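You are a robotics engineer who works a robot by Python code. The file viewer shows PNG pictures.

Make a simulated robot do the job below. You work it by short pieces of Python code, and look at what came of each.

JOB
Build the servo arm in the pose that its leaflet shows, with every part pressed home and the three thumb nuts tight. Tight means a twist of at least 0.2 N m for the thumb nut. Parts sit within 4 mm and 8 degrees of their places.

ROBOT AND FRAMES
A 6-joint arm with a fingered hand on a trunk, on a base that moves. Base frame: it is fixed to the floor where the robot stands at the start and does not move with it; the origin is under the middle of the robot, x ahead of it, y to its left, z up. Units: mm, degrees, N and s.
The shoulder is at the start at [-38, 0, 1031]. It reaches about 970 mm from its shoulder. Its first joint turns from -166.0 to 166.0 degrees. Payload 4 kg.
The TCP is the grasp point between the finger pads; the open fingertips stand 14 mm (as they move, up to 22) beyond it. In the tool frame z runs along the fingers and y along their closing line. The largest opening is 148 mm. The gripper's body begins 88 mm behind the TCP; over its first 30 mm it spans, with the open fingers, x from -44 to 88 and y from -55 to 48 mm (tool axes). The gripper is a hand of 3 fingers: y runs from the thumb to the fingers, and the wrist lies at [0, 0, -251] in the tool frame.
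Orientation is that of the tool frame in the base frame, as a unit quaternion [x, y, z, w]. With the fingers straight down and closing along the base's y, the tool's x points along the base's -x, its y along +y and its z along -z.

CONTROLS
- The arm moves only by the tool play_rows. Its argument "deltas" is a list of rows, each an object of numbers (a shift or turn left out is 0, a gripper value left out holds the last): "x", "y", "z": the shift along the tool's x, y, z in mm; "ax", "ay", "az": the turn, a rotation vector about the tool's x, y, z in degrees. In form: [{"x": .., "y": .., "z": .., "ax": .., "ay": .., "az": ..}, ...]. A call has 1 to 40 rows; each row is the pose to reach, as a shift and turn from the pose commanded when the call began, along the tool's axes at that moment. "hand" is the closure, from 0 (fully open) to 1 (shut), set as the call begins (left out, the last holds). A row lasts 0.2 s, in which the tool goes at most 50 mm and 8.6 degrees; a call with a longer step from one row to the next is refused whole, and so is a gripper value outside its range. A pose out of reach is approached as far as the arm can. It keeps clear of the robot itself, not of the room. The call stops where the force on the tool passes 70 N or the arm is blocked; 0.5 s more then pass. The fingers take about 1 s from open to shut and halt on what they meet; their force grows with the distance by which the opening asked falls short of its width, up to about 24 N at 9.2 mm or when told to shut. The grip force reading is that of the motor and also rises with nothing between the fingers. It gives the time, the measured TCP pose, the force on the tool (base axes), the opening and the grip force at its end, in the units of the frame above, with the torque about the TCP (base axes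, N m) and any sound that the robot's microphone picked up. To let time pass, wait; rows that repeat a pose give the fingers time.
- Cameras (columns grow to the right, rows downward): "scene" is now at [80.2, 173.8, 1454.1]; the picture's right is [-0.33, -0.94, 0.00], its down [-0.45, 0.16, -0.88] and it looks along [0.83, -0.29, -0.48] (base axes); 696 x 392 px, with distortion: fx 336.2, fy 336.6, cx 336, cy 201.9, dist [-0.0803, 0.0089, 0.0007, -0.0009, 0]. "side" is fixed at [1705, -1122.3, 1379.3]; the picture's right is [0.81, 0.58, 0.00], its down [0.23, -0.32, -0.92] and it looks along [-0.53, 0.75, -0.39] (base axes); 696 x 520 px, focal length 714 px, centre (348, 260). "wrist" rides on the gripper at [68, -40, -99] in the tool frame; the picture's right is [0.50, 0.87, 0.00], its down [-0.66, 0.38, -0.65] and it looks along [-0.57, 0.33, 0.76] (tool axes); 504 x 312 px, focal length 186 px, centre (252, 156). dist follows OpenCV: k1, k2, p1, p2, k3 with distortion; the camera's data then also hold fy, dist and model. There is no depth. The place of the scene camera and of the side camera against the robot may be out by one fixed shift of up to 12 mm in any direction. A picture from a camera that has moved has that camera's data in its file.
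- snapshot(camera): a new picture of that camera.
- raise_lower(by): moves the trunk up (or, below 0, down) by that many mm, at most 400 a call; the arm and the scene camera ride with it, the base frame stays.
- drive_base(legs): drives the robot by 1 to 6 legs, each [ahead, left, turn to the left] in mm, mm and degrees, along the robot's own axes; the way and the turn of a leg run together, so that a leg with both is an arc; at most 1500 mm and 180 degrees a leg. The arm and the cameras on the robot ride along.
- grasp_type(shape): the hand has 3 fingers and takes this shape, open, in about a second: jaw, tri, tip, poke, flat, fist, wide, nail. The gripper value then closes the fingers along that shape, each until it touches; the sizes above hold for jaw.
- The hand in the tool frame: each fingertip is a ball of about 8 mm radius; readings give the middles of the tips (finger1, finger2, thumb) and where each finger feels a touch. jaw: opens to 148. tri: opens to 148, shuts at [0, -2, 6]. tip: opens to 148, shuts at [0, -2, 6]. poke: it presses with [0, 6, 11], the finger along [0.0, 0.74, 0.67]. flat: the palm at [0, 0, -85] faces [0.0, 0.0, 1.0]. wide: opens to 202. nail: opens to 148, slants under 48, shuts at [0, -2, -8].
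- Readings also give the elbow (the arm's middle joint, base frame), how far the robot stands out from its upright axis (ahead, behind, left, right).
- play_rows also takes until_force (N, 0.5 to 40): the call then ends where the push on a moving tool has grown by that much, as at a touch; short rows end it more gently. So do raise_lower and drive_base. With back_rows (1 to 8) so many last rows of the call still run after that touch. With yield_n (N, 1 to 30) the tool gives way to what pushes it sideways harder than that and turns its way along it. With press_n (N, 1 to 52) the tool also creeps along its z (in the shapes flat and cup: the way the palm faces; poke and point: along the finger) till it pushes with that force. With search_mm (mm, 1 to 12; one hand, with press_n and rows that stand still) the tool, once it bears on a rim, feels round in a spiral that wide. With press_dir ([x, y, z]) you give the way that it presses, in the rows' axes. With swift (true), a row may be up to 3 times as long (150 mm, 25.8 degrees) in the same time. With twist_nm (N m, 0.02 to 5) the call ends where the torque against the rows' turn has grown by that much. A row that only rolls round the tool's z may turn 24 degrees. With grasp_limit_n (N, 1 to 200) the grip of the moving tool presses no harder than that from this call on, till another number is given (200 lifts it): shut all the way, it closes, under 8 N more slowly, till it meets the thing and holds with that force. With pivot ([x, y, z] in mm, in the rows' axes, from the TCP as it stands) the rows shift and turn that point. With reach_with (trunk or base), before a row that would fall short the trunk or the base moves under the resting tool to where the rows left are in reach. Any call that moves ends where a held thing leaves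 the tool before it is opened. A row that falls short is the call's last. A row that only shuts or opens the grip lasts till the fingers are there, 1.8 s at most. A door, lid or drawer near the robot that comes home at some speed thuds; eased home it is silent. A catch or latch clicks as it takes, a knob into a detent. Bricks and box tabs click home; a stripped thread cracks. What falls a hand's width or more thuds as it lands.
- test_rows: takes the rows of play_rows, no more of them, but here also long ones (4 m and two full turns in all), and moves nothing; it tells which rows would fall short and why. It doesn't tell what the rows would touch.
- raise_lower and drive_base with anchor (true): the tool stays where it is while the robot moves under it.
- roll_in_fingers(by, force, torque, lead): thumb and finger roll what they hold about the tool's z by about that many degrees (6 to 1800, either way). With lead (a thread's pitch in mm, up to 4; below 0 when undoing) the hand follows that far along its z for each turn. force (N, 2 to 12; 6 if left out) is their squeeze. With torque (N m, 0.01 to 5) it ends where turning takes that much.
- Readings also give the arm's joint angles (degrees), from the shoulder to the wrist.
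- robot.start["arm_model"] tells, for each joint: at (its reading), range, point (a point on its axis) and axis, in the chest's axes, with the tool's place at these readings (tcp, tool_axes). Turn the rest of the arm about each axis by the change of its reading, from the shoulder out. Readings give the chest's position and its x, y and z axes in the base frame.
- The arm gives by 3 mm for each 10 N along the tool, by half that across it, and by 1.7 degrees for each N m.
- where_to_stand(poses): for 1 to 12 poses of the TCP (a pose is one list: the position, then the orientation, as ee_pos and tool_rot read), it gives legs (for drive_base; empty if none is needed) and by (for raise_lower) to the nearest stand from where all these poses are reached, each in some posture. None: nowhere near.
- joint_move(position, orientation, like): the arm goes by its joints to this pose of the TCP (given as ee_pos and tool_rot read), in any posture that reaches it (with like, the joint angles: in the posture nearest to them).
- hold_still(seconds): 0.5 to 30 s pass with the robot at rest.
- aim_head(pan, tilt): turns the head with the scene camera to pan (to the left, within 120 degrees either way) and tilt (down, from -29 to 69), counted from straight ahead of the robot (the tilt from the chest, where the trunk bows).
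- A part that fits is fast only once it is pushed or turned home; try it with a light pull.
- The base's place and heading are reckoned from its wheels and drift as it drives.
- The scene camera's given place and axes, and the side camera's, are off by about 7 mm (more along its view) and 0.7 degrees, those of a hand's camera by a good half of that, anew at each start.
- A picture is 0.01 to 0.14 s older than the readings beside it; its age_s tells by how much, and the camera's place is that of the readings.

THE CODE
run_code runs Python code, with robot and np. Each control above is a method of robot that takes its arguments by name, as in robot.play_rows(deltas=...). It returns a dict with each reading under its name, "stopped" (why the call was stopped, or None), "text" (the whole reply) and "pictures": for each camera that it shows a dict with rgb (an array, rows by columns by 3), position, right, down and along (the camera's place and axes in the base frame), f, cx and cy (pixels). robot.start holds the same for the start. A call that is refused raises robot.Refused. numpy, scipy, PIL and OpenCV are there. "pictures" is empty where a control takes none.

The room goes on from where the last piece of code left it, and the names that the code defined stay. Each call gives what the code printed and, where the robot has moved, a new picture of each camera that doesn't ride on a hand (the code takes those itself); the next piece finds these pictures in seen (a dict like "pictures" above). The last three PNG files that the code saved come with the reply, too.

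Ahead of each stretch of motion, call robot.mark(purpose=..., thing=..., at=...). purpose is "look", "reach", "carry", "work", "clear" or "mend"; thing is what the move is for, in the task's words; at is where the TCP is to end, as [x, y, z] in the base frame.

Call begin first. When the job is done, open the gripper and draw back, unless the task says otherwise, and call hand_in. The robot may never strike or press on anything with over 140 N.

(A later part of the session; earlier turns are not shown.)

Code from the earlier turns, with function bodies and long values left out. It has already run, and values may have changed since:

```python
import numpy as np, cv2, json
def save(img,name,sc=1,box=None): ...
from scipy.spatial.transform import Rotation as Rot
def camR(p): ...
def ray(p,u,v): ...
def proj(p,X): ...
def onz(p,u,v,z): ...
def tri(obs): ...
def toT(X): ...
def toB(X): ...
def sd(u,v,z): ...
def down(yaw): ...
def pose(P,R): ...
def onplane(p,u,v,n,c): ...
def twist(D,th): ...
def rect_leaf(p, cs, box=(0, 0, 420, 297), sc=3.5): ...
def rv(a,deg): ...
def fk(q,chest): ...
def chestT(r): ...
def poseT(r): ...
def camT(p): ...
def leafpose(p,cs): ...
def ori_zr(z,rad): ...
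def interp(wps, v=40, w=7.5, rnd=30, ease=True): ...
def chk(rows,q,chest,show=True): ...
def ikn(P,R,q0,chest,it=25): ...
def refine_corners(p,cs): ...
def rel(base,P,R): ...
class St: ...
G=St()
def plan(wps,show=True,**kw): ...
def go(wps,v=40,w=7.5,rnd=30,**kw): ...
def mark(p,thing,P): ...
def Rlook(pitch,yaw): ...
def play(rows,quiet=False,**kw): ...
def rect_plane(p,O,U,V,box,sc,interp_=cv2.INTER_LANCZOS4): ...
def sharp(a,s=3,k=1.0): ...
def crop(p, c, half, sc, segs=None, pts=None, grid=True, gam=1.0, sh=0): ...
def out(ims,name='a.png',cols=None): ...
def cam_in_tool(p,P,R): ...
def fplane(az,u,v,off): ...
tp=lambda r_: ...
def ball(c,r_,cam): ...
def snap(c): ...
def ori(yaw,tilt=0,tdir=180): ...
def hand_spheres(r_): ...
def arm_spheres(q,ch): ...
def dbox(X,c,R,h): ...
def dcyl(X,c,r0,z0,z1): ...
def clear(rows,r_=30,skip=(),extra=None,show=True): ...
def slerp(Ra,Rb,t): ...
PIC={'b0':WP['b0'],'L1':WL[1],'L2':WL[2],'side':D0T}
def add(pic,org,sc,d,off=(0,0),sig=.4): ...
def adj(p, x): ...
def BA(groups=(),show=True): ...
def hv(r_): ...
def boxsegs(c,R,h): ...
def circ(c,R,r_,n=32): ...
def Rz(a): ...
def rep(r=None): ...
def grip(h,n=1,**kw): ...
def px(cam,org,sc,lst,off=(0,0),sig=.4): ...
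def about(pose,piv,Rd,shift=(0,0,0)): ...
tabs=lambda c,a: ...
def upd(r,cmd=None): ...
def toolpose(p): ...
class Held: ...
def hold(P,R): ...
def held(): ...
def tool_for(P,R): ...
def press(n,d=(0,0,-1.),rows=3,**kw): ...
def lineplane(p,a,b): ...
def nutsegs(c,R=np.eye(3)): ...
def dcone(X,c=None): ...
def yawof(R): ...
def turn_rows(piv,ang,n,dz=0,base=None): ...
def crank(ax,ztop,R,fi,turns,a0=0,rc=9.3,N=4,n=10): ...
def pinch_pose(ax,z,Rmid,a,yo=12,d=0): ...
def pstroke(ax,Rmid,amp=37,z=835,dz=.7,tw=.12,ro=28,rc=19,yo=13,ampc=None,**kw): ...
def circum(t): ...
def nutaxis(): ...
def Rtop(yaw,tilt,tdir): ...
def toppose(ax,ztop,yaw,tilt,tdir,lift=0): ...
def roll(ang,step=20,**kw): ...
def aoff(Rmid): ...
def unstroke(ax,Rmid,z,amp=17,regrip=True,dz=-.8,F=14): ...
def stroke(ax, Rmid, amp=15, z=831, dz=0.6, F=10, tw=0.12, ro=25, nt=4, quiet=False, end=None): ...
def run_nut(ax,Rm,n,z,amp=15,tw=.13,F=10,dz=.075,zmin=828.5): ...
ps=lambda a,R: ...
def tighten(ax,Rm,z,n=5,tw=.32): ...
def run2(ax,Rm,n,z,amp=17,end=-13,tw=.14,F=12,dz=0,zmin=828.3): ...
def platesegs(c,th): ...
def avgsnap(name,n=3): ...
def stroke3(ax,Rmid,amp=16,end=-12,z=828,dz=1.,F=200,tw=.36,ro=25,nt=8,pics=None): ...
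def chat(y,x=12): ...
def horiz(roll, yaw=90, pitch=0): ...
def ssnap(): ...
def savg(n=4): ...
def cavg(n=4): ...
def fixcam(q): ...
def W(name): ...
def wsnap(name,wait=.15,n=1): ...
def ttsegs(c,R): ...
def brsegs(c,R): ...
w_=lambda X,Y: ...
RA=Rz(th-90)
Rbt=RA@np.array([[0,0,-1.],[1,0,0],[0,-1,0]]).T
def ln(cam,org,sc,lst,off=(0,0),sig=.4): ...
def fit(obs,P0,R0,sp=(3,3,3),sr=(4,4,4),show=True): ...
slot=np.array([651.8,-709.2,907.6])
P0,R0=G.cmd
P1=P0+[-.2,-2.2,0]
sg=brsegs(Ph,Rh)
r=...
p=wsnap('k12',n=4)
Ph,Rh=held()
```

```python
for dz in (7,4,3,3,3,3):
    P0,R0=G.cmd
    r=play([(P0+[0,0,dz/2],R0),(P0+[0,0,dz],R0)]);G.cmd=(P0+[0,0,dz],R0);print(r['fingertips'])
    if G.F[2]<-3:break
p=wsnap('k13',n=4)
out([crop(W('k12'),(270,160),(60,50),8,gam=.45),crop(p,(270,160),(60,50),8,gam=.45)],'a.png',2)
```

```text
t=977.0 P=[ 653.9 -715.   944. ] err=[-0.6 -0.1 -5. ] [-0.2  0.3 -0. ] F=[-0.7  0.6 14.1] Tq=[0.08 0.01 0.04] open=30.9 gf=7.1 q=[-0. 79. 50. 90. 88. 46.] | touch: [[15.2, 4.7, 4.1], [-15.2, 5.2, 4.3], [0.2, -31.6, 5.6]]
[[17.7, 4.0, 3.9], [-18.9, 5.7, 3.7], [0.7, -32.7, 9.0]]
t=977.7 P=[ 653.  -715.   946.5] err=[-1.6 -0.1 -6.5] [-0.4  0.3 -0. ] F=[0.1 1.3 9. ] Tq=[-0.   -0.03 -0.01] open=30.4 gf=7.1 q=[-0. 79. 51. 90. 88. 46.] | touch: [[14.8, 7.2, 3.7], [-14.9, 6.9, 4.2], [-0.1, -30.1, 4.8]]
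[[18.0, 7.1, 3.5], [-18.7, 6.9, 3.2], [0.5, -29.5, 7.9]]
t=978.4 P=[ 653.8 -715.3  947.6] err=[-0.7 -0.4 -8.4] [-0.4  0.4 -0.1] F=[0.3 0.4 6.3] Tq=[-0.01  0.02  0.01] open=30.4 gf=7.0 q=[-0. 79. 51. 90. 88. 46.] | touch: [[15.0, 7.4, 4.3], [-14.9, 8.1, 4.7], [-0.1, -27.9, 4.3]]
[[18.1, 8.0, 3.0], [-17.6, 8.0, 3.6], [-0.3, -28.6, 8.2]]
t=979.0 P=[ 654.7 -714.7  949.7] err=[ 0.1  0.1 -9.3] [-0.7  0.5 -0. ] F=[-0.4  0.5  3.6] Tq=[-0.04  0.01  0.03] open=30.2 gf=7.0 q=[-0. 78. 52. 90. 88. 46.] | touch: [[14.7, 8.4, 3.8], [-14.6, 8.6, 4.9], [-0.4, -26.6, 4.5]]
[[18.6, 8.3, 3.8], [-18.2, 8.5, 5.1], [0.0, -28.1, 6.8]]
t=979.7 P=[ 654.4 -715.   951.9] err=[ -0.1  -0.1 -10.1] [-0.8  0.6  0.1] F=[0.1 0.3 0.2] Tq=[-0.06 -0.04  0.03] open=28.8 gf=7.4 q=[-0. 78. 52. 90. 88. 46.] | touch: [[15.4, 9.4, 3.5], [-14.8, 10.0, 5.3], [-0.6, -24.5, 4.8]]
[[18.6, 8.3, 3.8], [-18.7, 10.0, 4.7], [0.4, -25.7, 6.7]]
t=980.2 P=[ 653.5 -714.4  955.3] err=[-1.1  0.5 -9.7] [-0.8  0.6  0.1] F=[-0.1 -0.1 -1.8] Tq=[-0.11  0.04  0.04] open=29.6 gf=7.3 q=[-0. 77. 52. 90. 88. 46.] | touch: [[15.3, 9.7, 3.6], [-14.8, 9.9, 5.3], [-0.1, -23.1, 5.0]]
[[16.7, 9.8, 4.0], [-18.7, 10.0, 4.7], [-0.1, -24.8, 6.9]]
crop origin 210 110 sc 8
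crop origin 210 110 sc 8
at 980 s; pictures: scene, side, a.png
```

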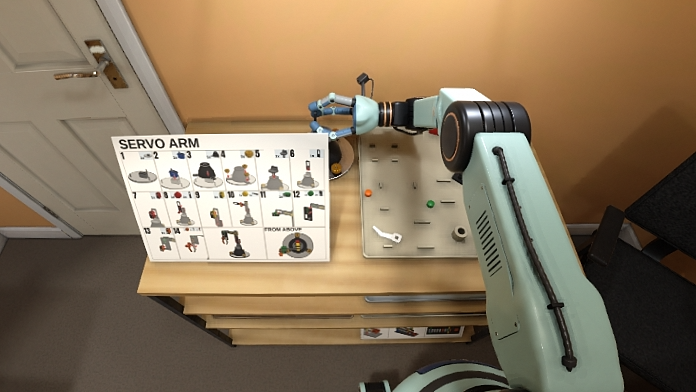

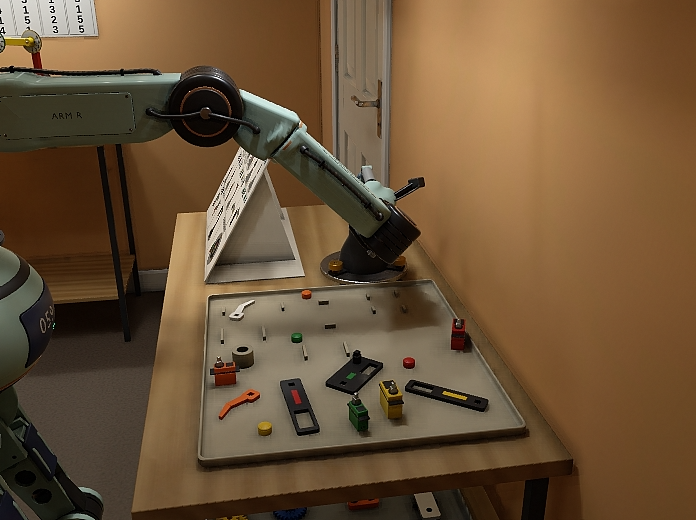

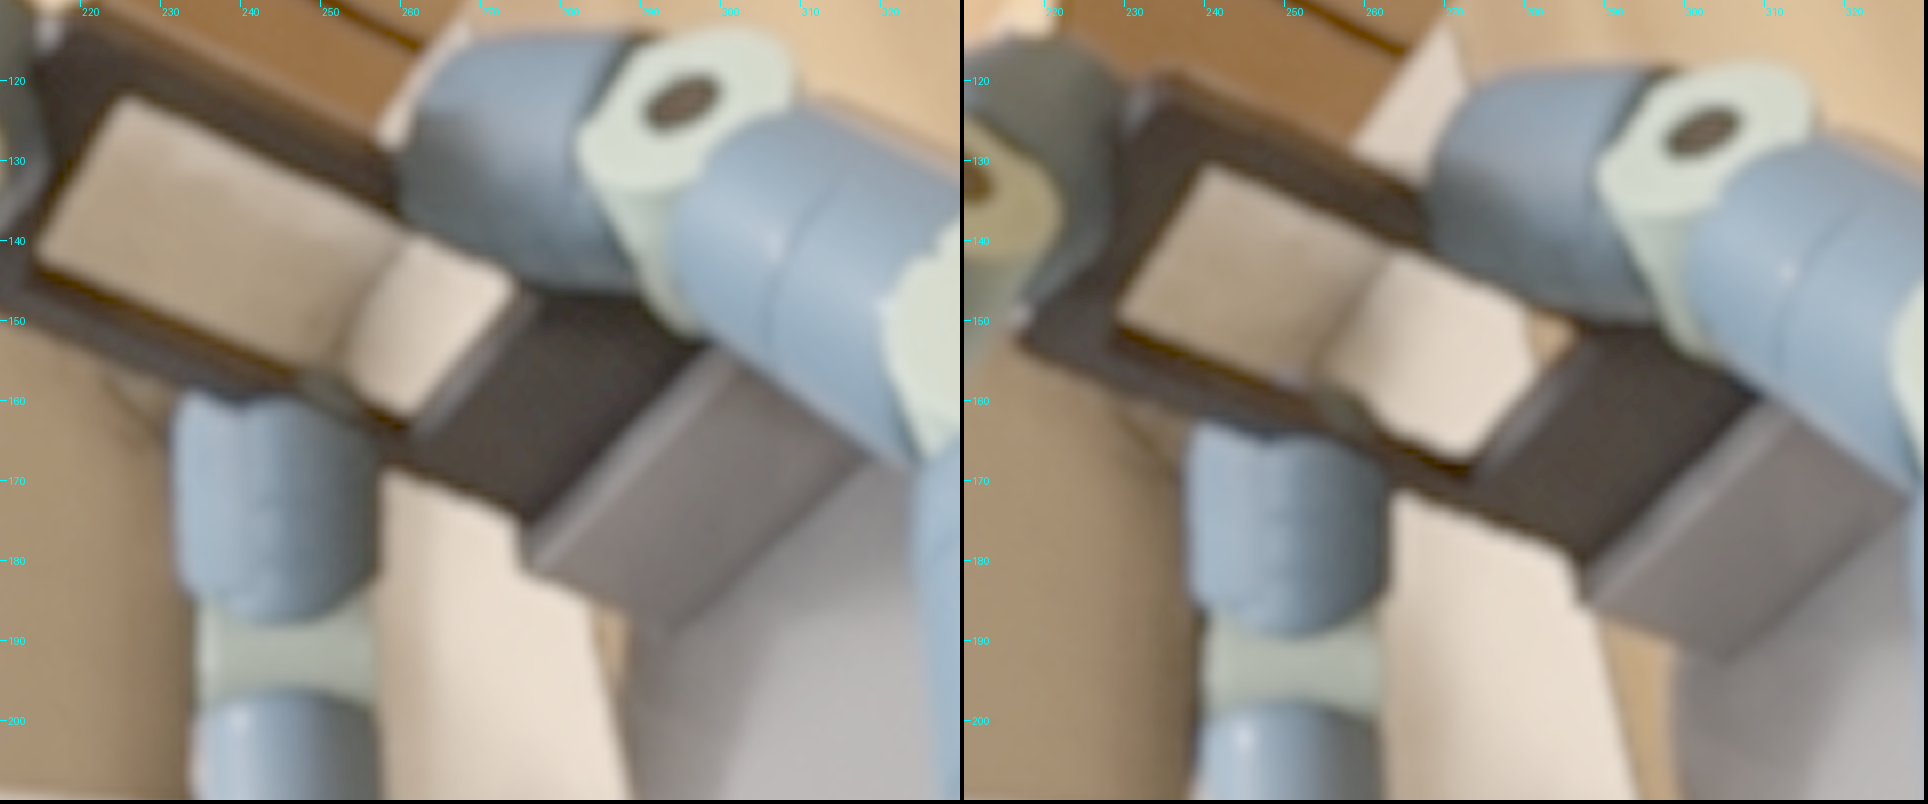

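```python
G.cmd=(G.P.copy(),G.R.copy())
for dz in (3,3):
    P0,R0=G.cmd
    r=play([(P0+[0,0,dz/2],R0),(P0+[0,0,dz],R0)]);G.cmd=(P0+[0,0,dz],R0);print(r['fingertips'])
    if G.F[2]<-4.5:break
p=wsnap('k14',n=4)
out([crop(W('k13'),(270,160),(60,50),8,gam=.45),crop(p,(270,160),(60,50),8,gam=.45)],'a.png',2)
```

```text
t=981.0 P=[ 654.4 -714.6  959. ] err=[ 0.9 -0.2  0.7] [ 0.1 -0.  -0.2] F=[-0.8 -0.2  0.1] Tq=[-0.01  0.02  0.  ] open=30.2 gf=6.8 q=[-0. 77. 53. 90. 88. 45.] | touch: [[14.6, 9.8, 3.7], [-15.2, 9.9, 4.0], [0.2, -23.9, 4.2]]
[[18.3, 10.6, 4.8], [-18.3, 10.3, 4.1], [-0.4, -23.8, 6.9]]
t=981.6 P=[ 653.5 -716.1  961.8] err=[ 0.1 -1.8  0.5] [ 0.1 -0.  -0.2] F=[ 0.2 -0.1  0. ] Tq=[-0.08  0.02  0.01] open=30.2 gf=7.1 q=[-0. 76. 54. 90. 88. 46.] | touch: [[14.5, 9.3, 3.4], [-14.6, 10.6, 3.8], [-0.1, -22.1, 3.4]]
[[18.3, 10.6, 4.8], [-18.3, 10.3, 4.1], [-0.4, -23.8, 6.9]]
crop origin 210 110 sc 8
crop origin 210 110 sc 8
at 982 s; pictures: scene, side, a.png
```

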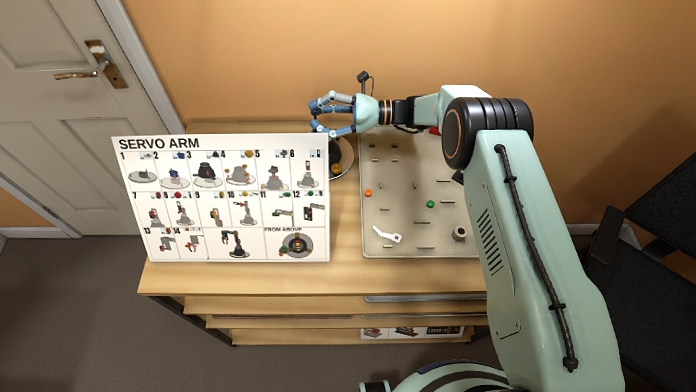

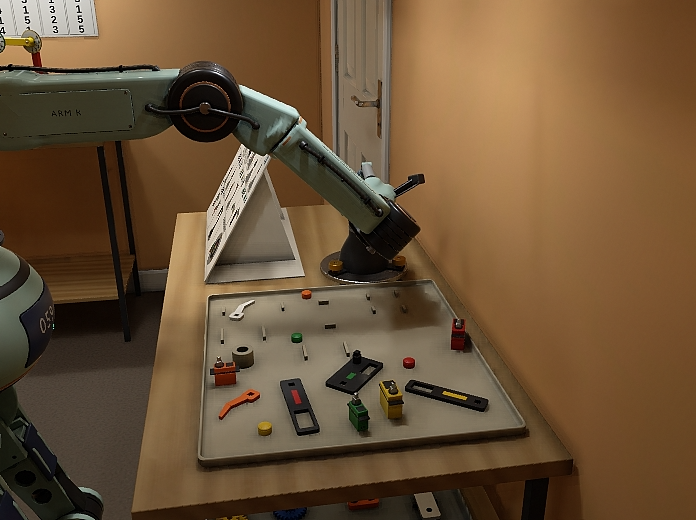

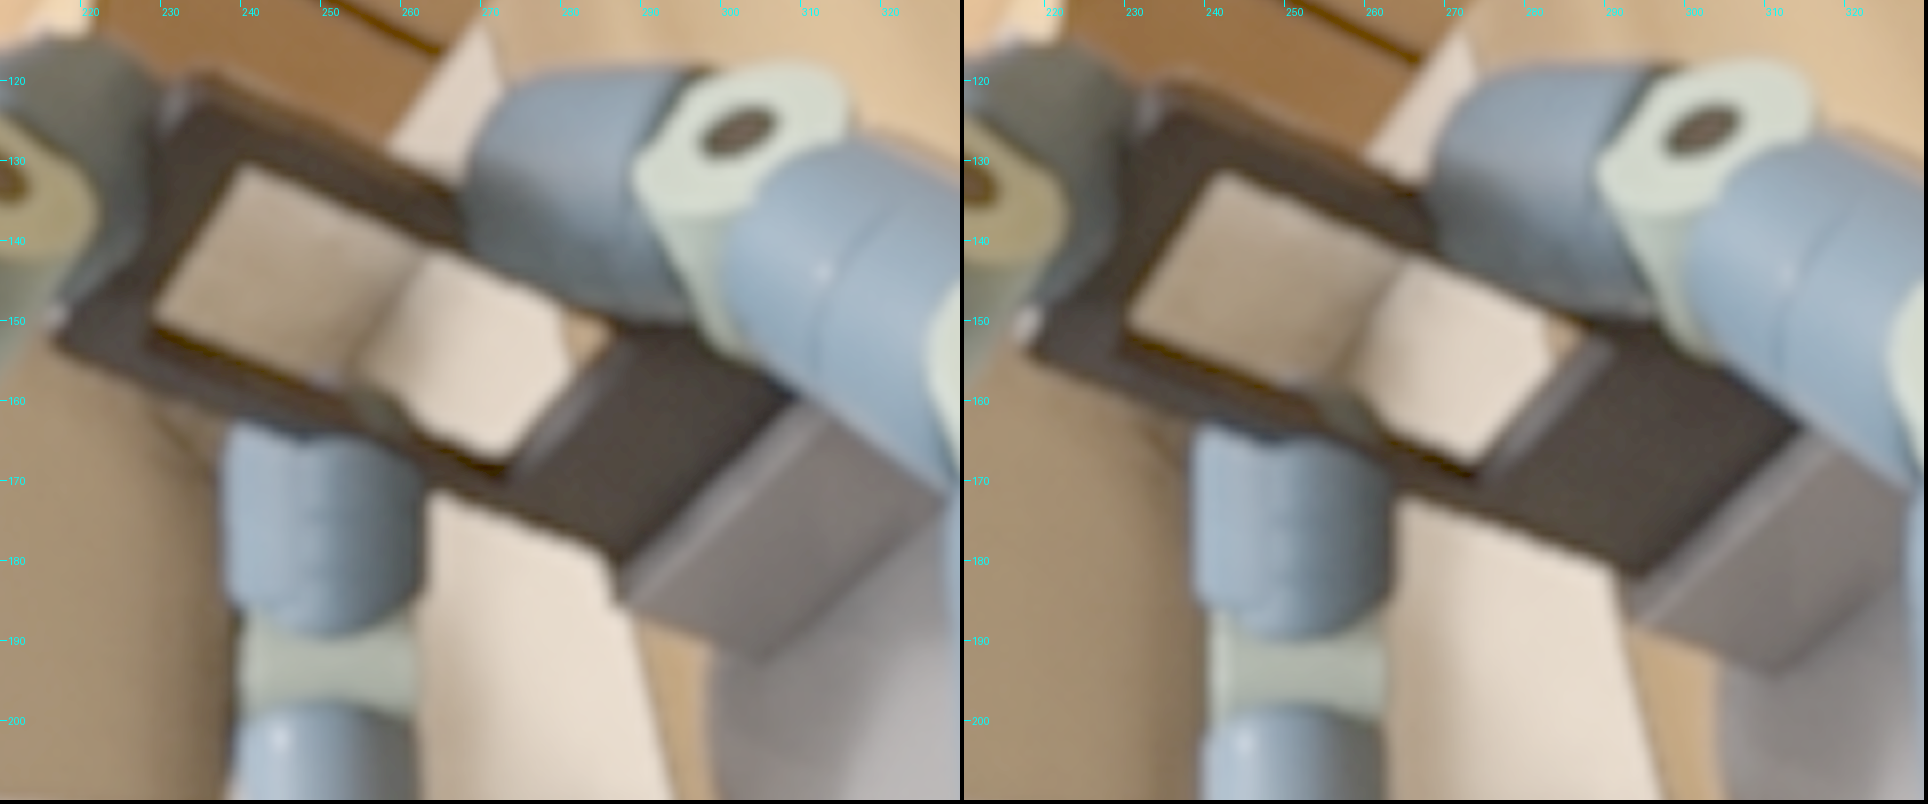

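```python
p=W('k12')
out([crop(p,(262,155),(62,48),15,gam=.45)],'a.png',2)
```

```text
crop origin 200 107 sc 15
at 982 s; pictures: a.png
```

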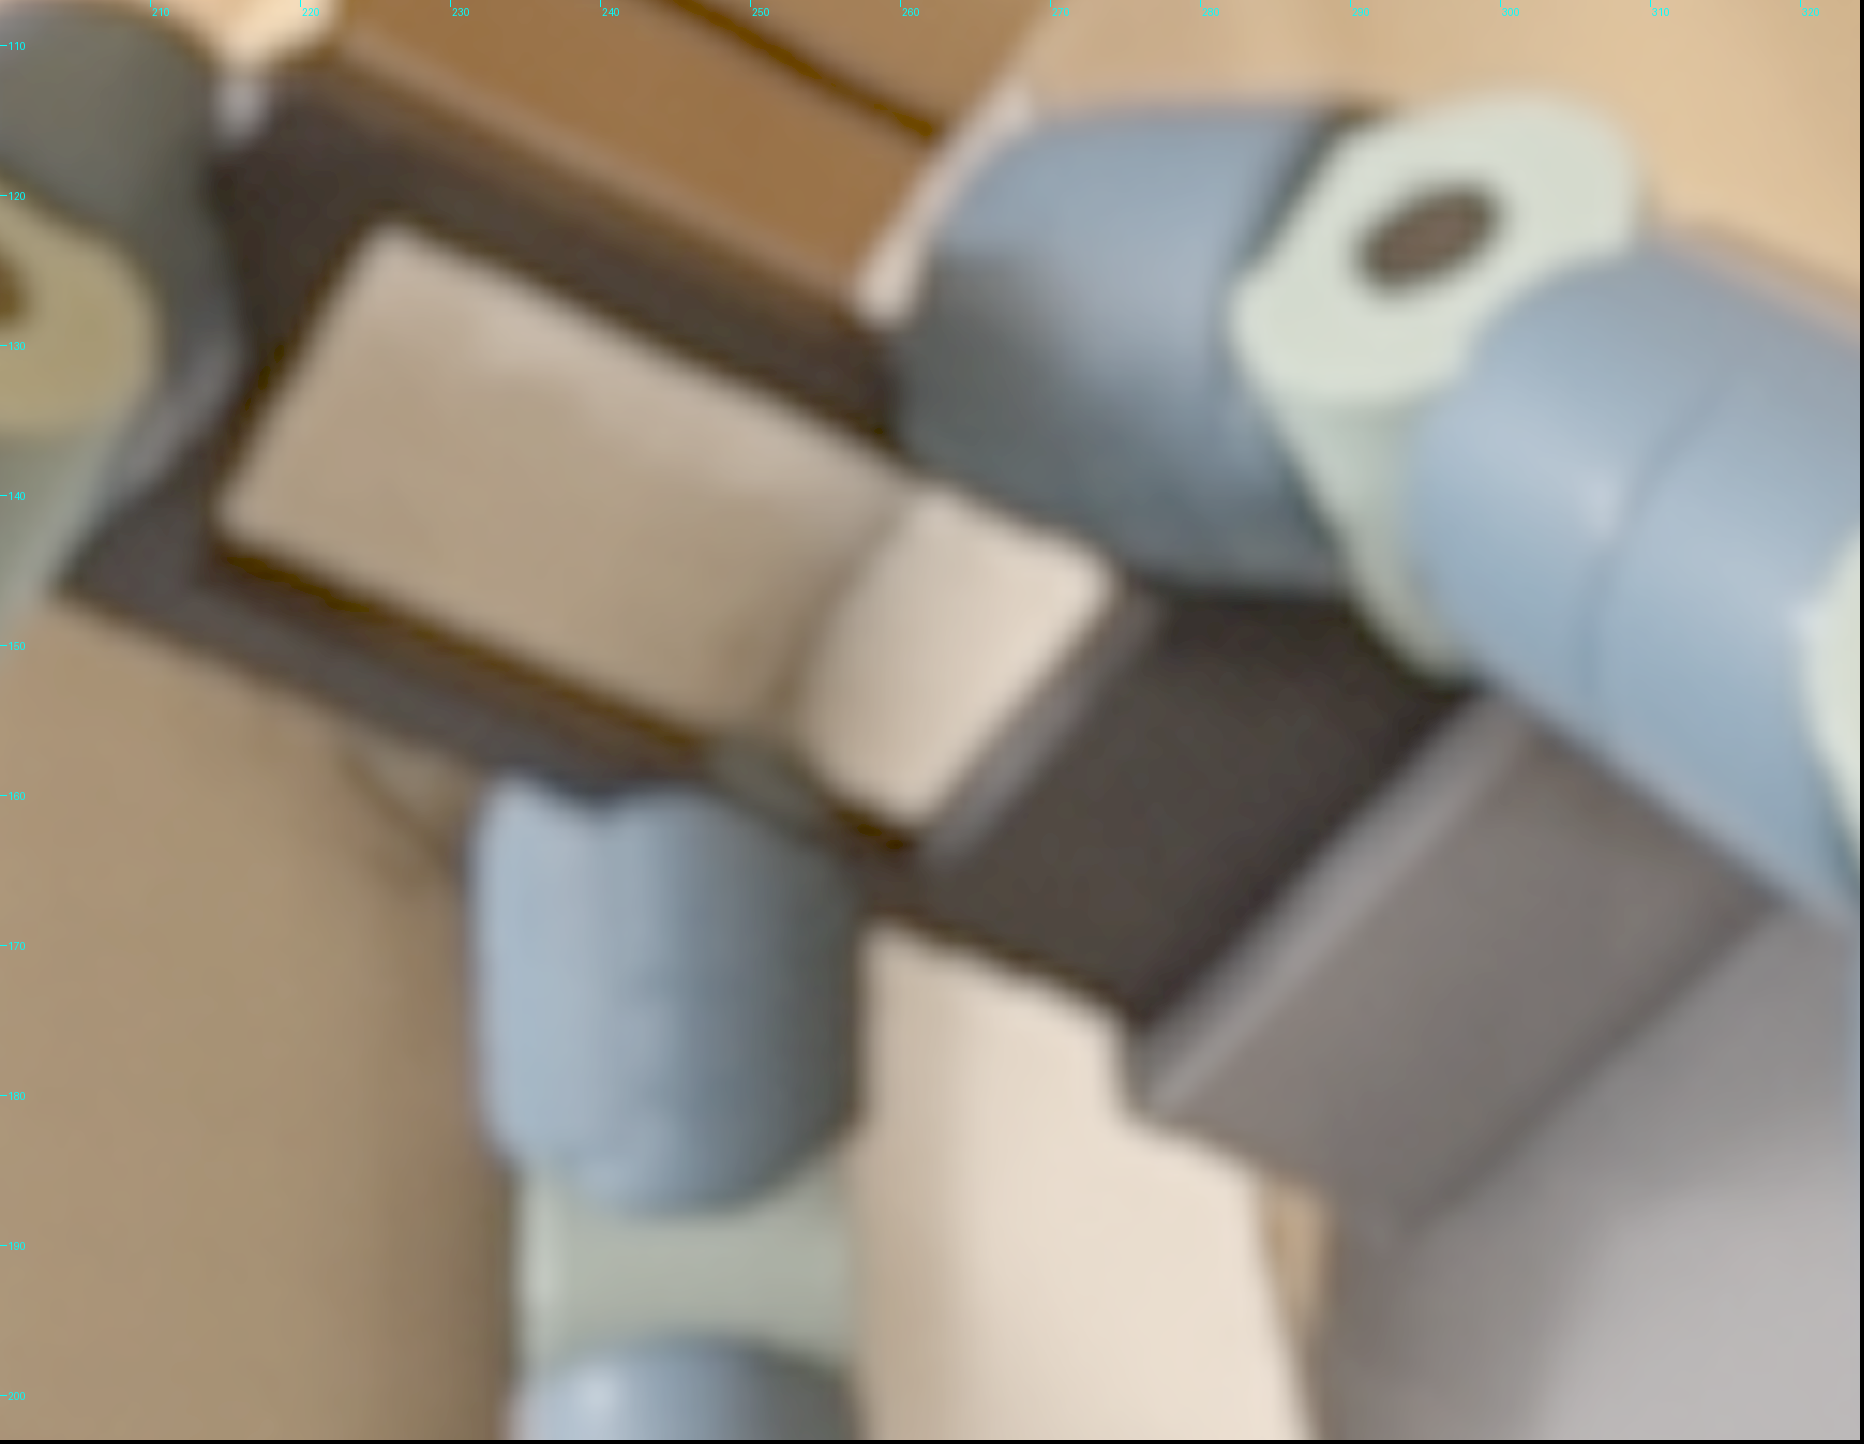

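```python
a=W('k12');O=(200,107)
ob=px(a,O,15,[((0,-14,2.3),(48,592)),((6.5,10.2,2.3),(383,210)),((47,10.2,2.3),(1175,610)),((47,-10.2,2.3),(925,885)),((47,-10.2,-2.3),(912,835)),((6.5,-10.2,2.3),(188,585))])+ln(a,O,15,[(((0,-14,2.3),(83,-14,2.3)),[(250,678),(450,762),(900,922),(1100,1003)]),(((0,14,-2.3),(83,14,-2.3)),[(400,90),(800,280)]),(((0,10.2,2.3),(83,10.2,2.3)),[(600,325),(880,455)])])
Pb,Rb_=fit(ob,[654,-711,974],Rbt,sp=(3,3,3),sr=(3,3,3))
print('foot',Pb+Rb_@[83,0,0],'rot vs target',np.degrees(Rot.from_matrix(Rb_@Rbt.T).as_rotvec()))
yb=(Pb+Rb_@[63,0,0])[1]
for n,u,dy in [('top corner',(1128,1115),-5.7),('bottom corner',(1385,1245),-5.7),('bottom edge',(1785,915),-5.7),('top edge',(1530,735),-5.7),('lip',(1140,1030),-2.6),('lip',(1475,700),-2.6)]:
    print(n,onplane(a,O[0]+u[0]/15,O[1]+u[1]/15,[0,1,0],yb+dy).round(1))
```

```text
fit P [ 653.9 -711.6  974.5] d [-0.1 -0.6  0.5  1.5 -0.1  3.1] +- [0.7 1.1 0.3 0.9 0.6 1.1] res [1.7 1.2 1.2 0.7 1.  0.3 0.  0.3 0.8 0.7 0.1 0.3 0.  0.1]
foot [ 653.98 -709.36  891.5 ] rot vs target [ 1.54 -0.13  3.07]
top corner [ 636.5 -715.6  910.4]
bottom corner [ 634.8 -715.6  891.3]
bottom edge [ 665.1 -715.6  889.7]
top edge [ 667.8 -715.6  909.2]
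lip [ 639.8 -712.5  911.5]
lip [ 666.5 -712.5  910.6]
at 982 s; pictures: none, as the robot has not moved
```

```python
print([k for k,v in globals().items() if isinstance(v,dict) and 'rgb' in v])
import os;print(os.listdir('.'))
out([cv2.resize(PIC[n]['rgb'],None,fx=1.9,fy=1.9,interpolation=cv2.INTER_CUBIC) for n in ('L1','L2')],'a.png',2)
```

```text
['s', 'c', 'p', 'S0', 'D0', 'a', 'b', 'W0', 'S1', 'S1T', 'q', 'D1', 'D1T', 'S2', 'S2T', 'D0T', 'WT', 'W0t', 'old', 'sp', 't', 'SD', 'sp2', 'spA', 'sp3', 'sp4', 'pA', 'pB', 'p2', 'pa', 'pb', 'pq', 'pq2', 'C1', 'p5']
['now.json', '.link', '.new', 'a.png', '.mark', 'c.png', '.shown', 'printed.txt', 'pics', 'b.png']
at 982 s; pictures: a.png
```

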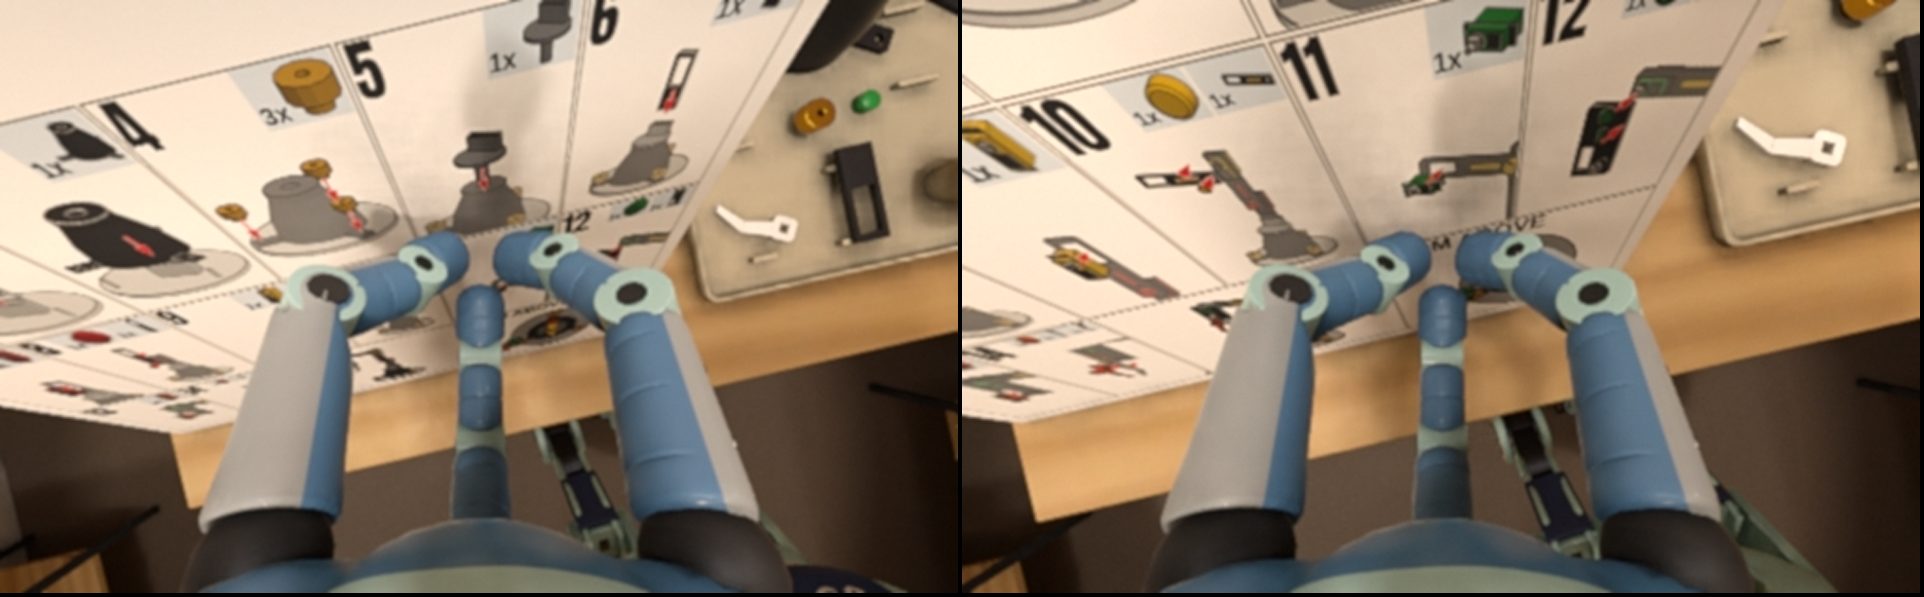

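```python
P0,R0=G.cmd;P0=np.array([654.0,-715.0,P0[2]])
r=play([(P0-[0,0,2],R0),(P0-[0,0,4],R0),(P0-[0,0,5],R0)],quiet=True)
r=play([(P0-[0,0,6],R0),(P0-[0,0,8],R0),(P0-[0,0,10],R0)],hand=hv(28),grasp_limit_n=200);print(r['fingertips'])
for i,n in enumerate((4,8,12,16)):
    if 'heard' in r['text'] or r['stopped']:break
    r=press(n,rows=4);print(r['fingertips'])
p=wsnap('k15',n=4)
out([crop(p,(260,155),(70,55),10,gam=.45)],'a.png',2)
```

```text
t=985.1 P=[ 654.1 -715.1  951.6] err=[ 0.1 -0.1  0.3] [ 0.2  0.  -0.1] F=[0.4 0.8 1.2] Tq=[-0.03  0.    0.02] open=39.1 gf=0.1 q=[-0. 78. 52. 90. 88. 46.] | touch: [-, -, [-0.2, -26.5, 5.7]]
[[22.1, 12.5, 4.9], [-21.4, 10.3, 4.3], [0.1, -30.2, 7.0]]
t=986.4 P=[ 653.7 -715.1  948.8] err=[0. 0. 0.] [0. 0. 0.] F=[-0.7  0.3  1.7] Tq=[0.   0.03 0.01] open=39.1 gf=0.0 q=[-0. 78. 52. 90. 88. 46.] | mean force: [-0.34, 0.24, 1.48] | touch: [-, [-14.7, 11.2, 4.8], [-0.4, -27.2, 5.0]]
[[22.1, 12.5, 4.9], [-21.4, 10.3, 4.3], [-0.1, -30.3, 7.1]]
t=987.7 P=[ 654.  -714.1  946.9] err=[0. 0. 0.] [0. 0. 0.] F=[0.3 1.1 6.6] Tq=[-0.06  0.    0.  ] open=40.5 gf=0.0 q=[-0. 79. 51. 90. 88. 46.] | mean force: [-0.45, 0.32, 4.62] | touch: [[14.8, 11.3, 4.1], [-14.6, 11.4, 4.5], [0.9, -29.7, 5.1]]
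[[22.1, 12.5, 4.9], [-21.5, 12.1, 3.8], [0.6, -31.5, 6.2]]
t=989.0 P=[ 653.9 -715.8  945.8] err=[0. 0. 0.] [0. 0. 0.] F=[ 0.8  1.3 12. ] Tq=[ 0.03 -0.   -0.02] open=39.8 gf=0.0 q=[-0. 79. 51. 90. 88. 46.] | mean force: [-1.16, 0.53, 9.84] | touch: [[14.7, 11.9, 4.1], [-15.1, 11.8, 5.1], [-0.3, -30.8, 5.2]]
[[22.1, 12.5, 4.9], [-21.7, 10.6, 5.3], [0.6, -31.5, 6.2]]
t=990.3 P=[ 654.1 -715.4  945.7] err=[0. 0. 0.] [0. 0. 0.] F=[-1.   2.1 16.6] Tq=[0.04 0.04 0.03] open=40.6 gf=0.0 q=[-0. 79. 50. 90. 88. 46.] | mean force: [-1.71, 1.19, 15.06] | touch: [[15.0, 11.8, 4.2], [-14.3, 12.1, 3.9], [-0.4, -31.0, 4.1]]
[[21.9, 12.4, 3.7], [-21.2, 11.2, 4.0], [0.6, -31.5, 6.2]]
crop origin 190 100 sc 10
at 990 s; pictures: scene, side, a.png
```

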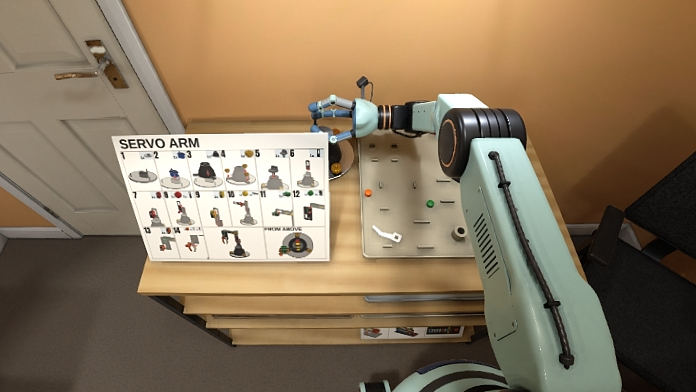

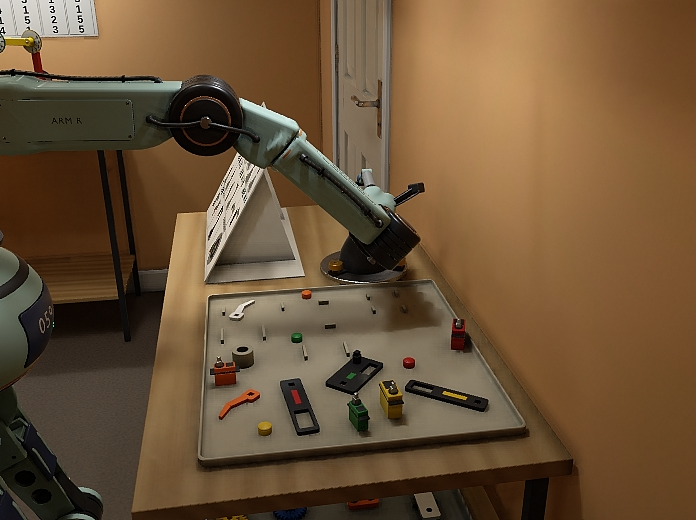

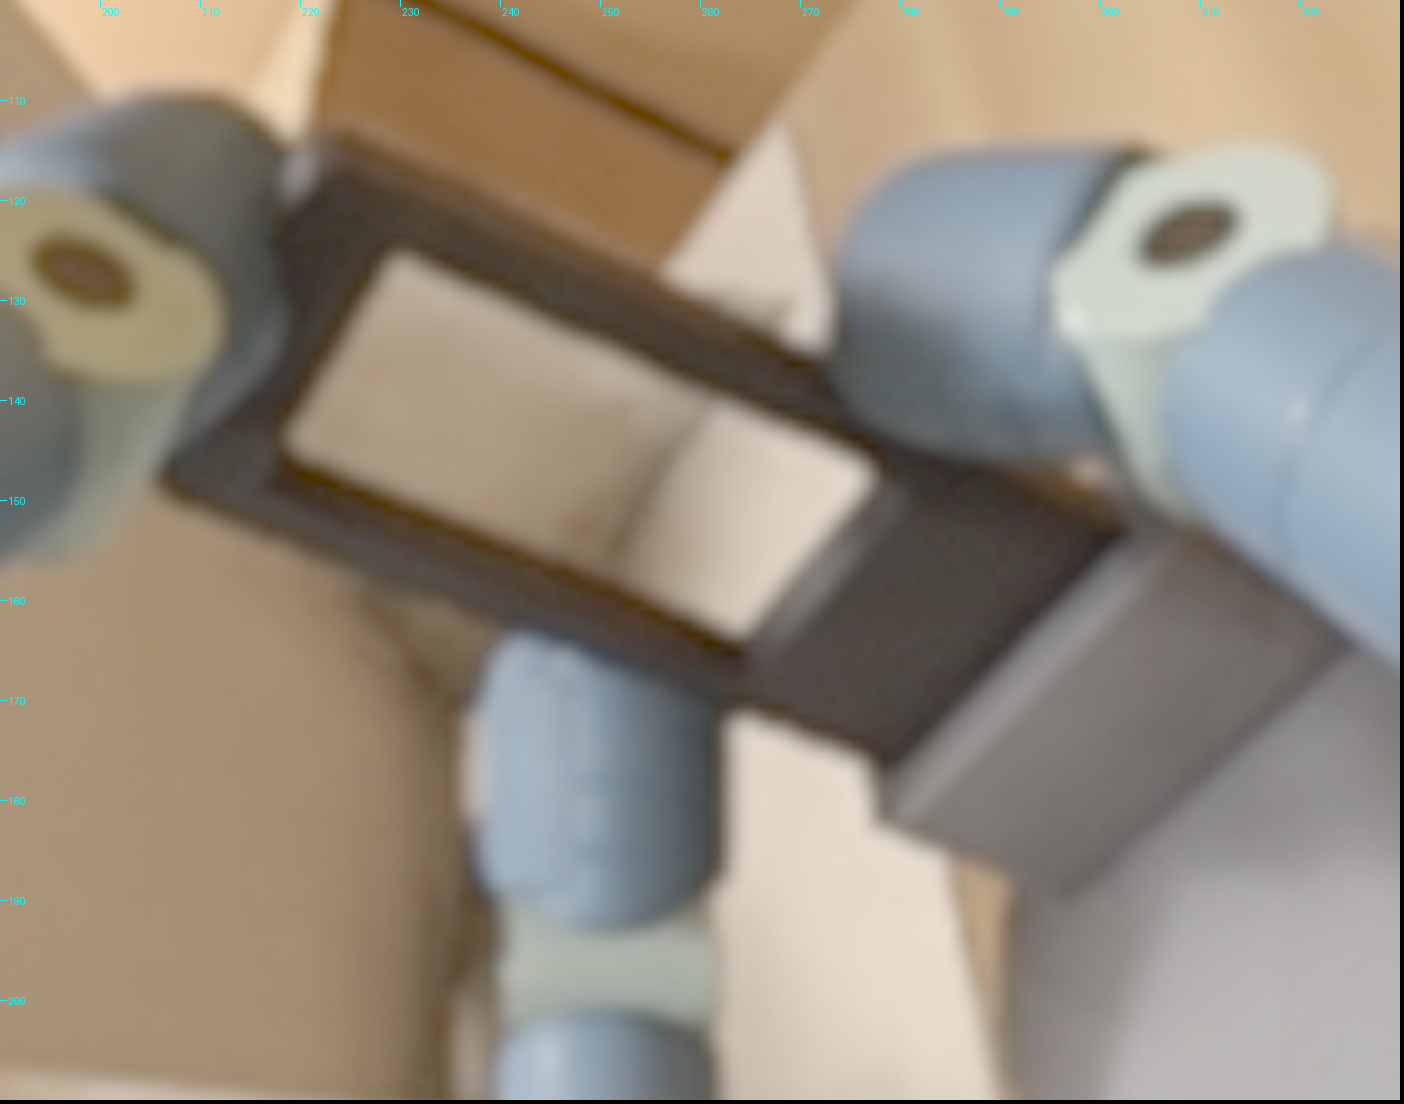

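```python
for i,n in enumerate((22,28,34,40)):
    r=press(n,rows=3);print(r['fingertips'])
    if 'heard' in r['text'] or r['stopped'] or np.linalg.norm(G.F[:2])>6:break
p=wsnap('k16',n=4)
out([crop(W('k15'),(260,155),(65,55),7.5,gam=.45),crop(p,(260,155),(65,55),7.5,gam=.45)],'a.png',2)
```

```text
t=991.1 P=[ 653.9 -713.8  944.8] err=[0. 0. 0.] [0. 0. 0.] F=[-0.4  3.7 20. ] Tq=[ 0.01  0.03 -0.03] open=40.7 gf=0.0 q=[-0. 79. 50. 90. 88. 46.] | mean force: [-2.03, 2.05, 19.58] | touch: [-, [-14.3, 12.4, 4.2], [-0.2, -30.7, 4.2]]
[[21.9, 12.4, 3.7], [-20.7, 11.6, 3.8], [0.6, -31.5, 6.2]]
t=992.2 P=[ 654.3 -715.2  944.5] err=[0. 0. 0.] [0. 0. 0.] F=[ 1.1  2.9 26.4] Tq=[-0.04  0.05  0.01] open=40.4 gf=0.1 q=[-0. 80. 50. 90. 88. 46.] | mean force: [-2.66, 1.92, 24.76] | touch: [-, [-15.0, 10.7, 4.8], [0.1, -32.1, 3.8]]
[[21.9, 12.4, 3.7], [-21.0, 11.2, 4.0], [-0.3, -32.5, 6.8]]
t=993.0 P=[ 654.4 -714.9  944. ] err=[0. 0. 0.] [0. 0. 0.] F=[ 0.2  3.7 33.4] Tq=[0.06 0.08 0.01] open=41.2 gf=0.0 q=[-1. 80. 49. 90. 88. 46.] | mean force: [-2.69, 2.34, 29.58] | touch: [-, [-15.0, 11.9, 4.0], [0.5, -32.7, 3.5]]
[[21.9, 12.4, 3.7], [-21.0, 11.2, 4.0], [-0.3, -32.5, 6.8]]
t=994.1 P=[ 654.  -714.2  935.6] err=[0. 0. 0.] [0. 0. 0.] F=[-0.3  3.  22.2] Tq=[ 0.06  0.04 -0.03] open=46.6 gf=18.7 q=[-0. 81. 48. 90. 88. 46.] | mean force: [-2.3, 3.02, 28.62] | touch: [[15.1, 9.1, 4.4], [-14.7, 9.0, 3.6], [-0.1, -42.2, 3.5]]
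[[19.8, 8.9, 4.0], [-19.4, 9.0, 3.5], [0.3, -41.4, 8.2]]
crop origin 195 100 sc 7.5
crop origin 195 100 sc 7.5
at 994 s; pictures: scene, side, a.png
```

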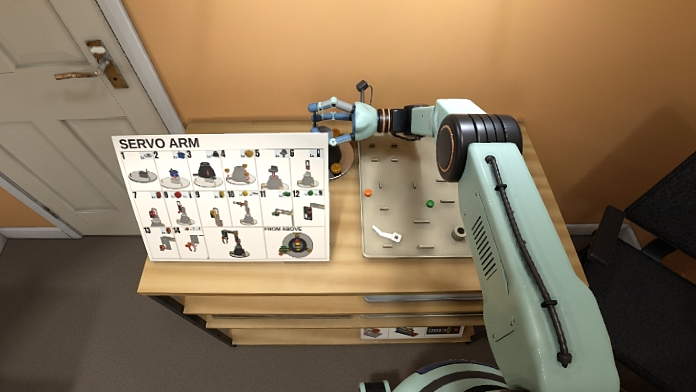

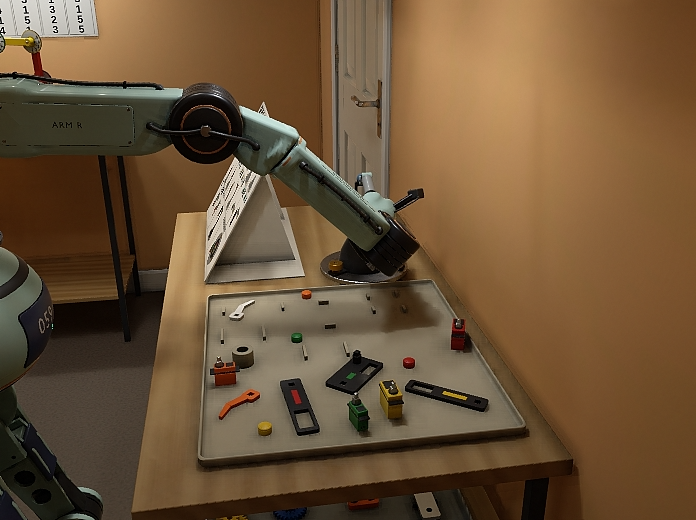

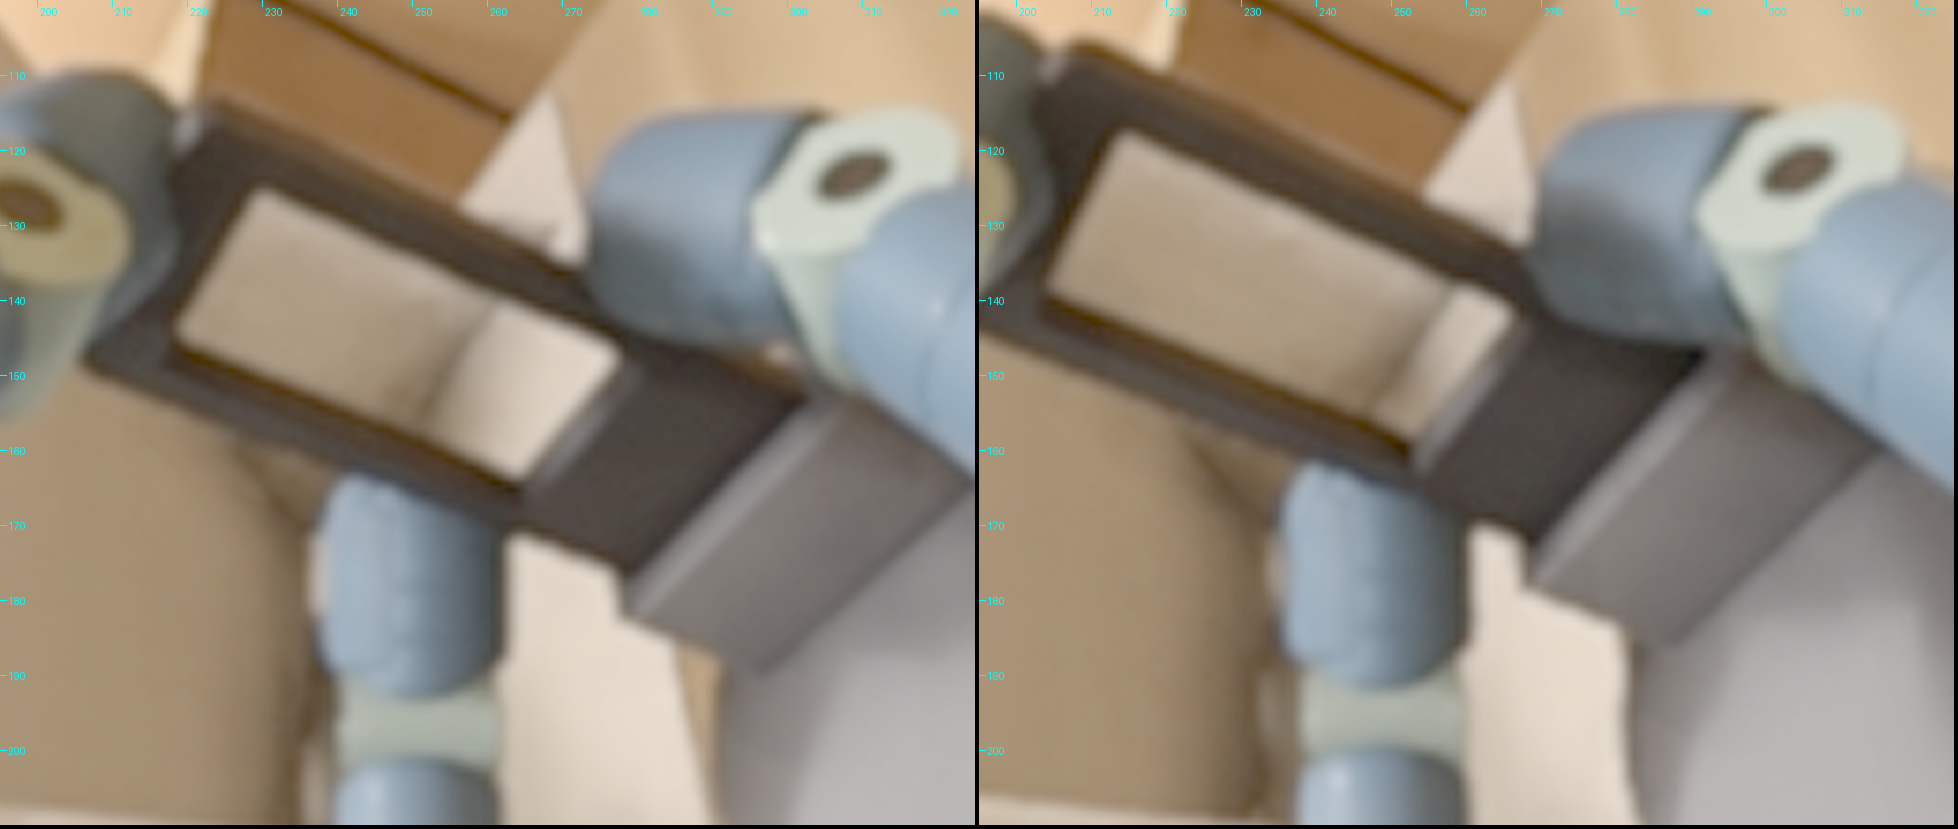

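```python
P0,R0=G.cmd
r=play([(P0+[0,0,4],R0),(P0+[0,0,9],R0),(P0+[0,0,13],R0)]);print(r['fingertips'])
G.cmd=(G.P.copy(),G.R.copy())
for k in range(3):
    P0,R0=G.cmd
    r=play([(P0+[0,.6*i,0],R0) for i in (0,1,2,3)],press_n=14,press_dir=[float(x) for x in R0.T@[0,0,-1.]]);print(r['fingertips'])
    if 'heard' in r['text'] or r['stopped'] or G.F[1]<-2.5:break
p=wsnap('k17',n=4);c=cavg(4)
out([crop(p,(260,155),(65,55),7.5,gam=.45),crop(c,(318,122),(22,25),16,gam=.6)],'a.png',2)
```

```text
t=995.2 P=[ 653.5 -714.4  941.5] err=[-0.5 -0.2 -7.1] [-0.3  0.3 -0. ] F=[-0.9  1.8  8.1] Tq=[-0.08 -0.02  0.03] open=42.2 gf=8.7 q=[-0. 79. 50. 90. 88. 46.] | touch: [[14.8, 9.6, 3.8], [-14.8, 9.9, 4.2], [0.3, -34.5, 3.0]]
[[20.3, 10.4, 4.0], [-19.6, 9.5, 4.0], [0.2, -34.6, 7.1]]
t=996.5 P=[ 654.3 -714.5  941.8] err=[0. 0. 0.] [0. 0. 0.] F=[ 0.7  1.3 12.8] Tq=[ 0.01 -0.01  0.05] open=42.7 gf=7.7 q=[-1. 80. 50. 90. 88. 46.] | touch: [[15.0, 11.4, 4.2], [-15.1, 10.4, 4.4], [0.2, -35.2, 4.4]]
[[20.2, 11.1, 4.1], [-20.8, 9.2, 4.2], [-0.2, -36.2, 6.4]]
t=997.9 P=[ 654.1 -713.2  941.3] err=[0. 0. 0.] [0. 0. 0.] F=[ 0.1  0.1 13. ] Tq=[-0.02 -0.01 -0.01] open=43.9 gf=10.3 q=[-1. 80. 50. 90. 88. 46.] | touch: [[14.9, 10.7, 4.1], [-15.5, 10.5, 4.1], [0.0, -34.9, 3.4]]
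[[20.2, 11.1, 4.1], [-20.7, 10.1, 4.1], [-0.2, -36.2, 6.4]]
t=998.9 P=[ 654.2 -712.5  942.1] err=[0. 0. 0.] [0. 0. 0.] F=[ 0.5 -2.5 14.6] Tq=[-0.08 -0.05  0.01] open=43.9 gf=10.3 q=[-1. 80. 50. 90. 88. 46.] | touch: [[14.7, 11.0, 3.7], [-15.0, 9.4, 4.5], [0.3, -34.6, 2.9]]
[[20.2, 11.1, 4.1], [-20.7, 10.1, 4.1], [-0.2, -36.2, 6.4]]
crop origin 195 100 sc 7.5
crop origin 296 97 sc 16
at 999 s; pictures: scene, side, a.png
```

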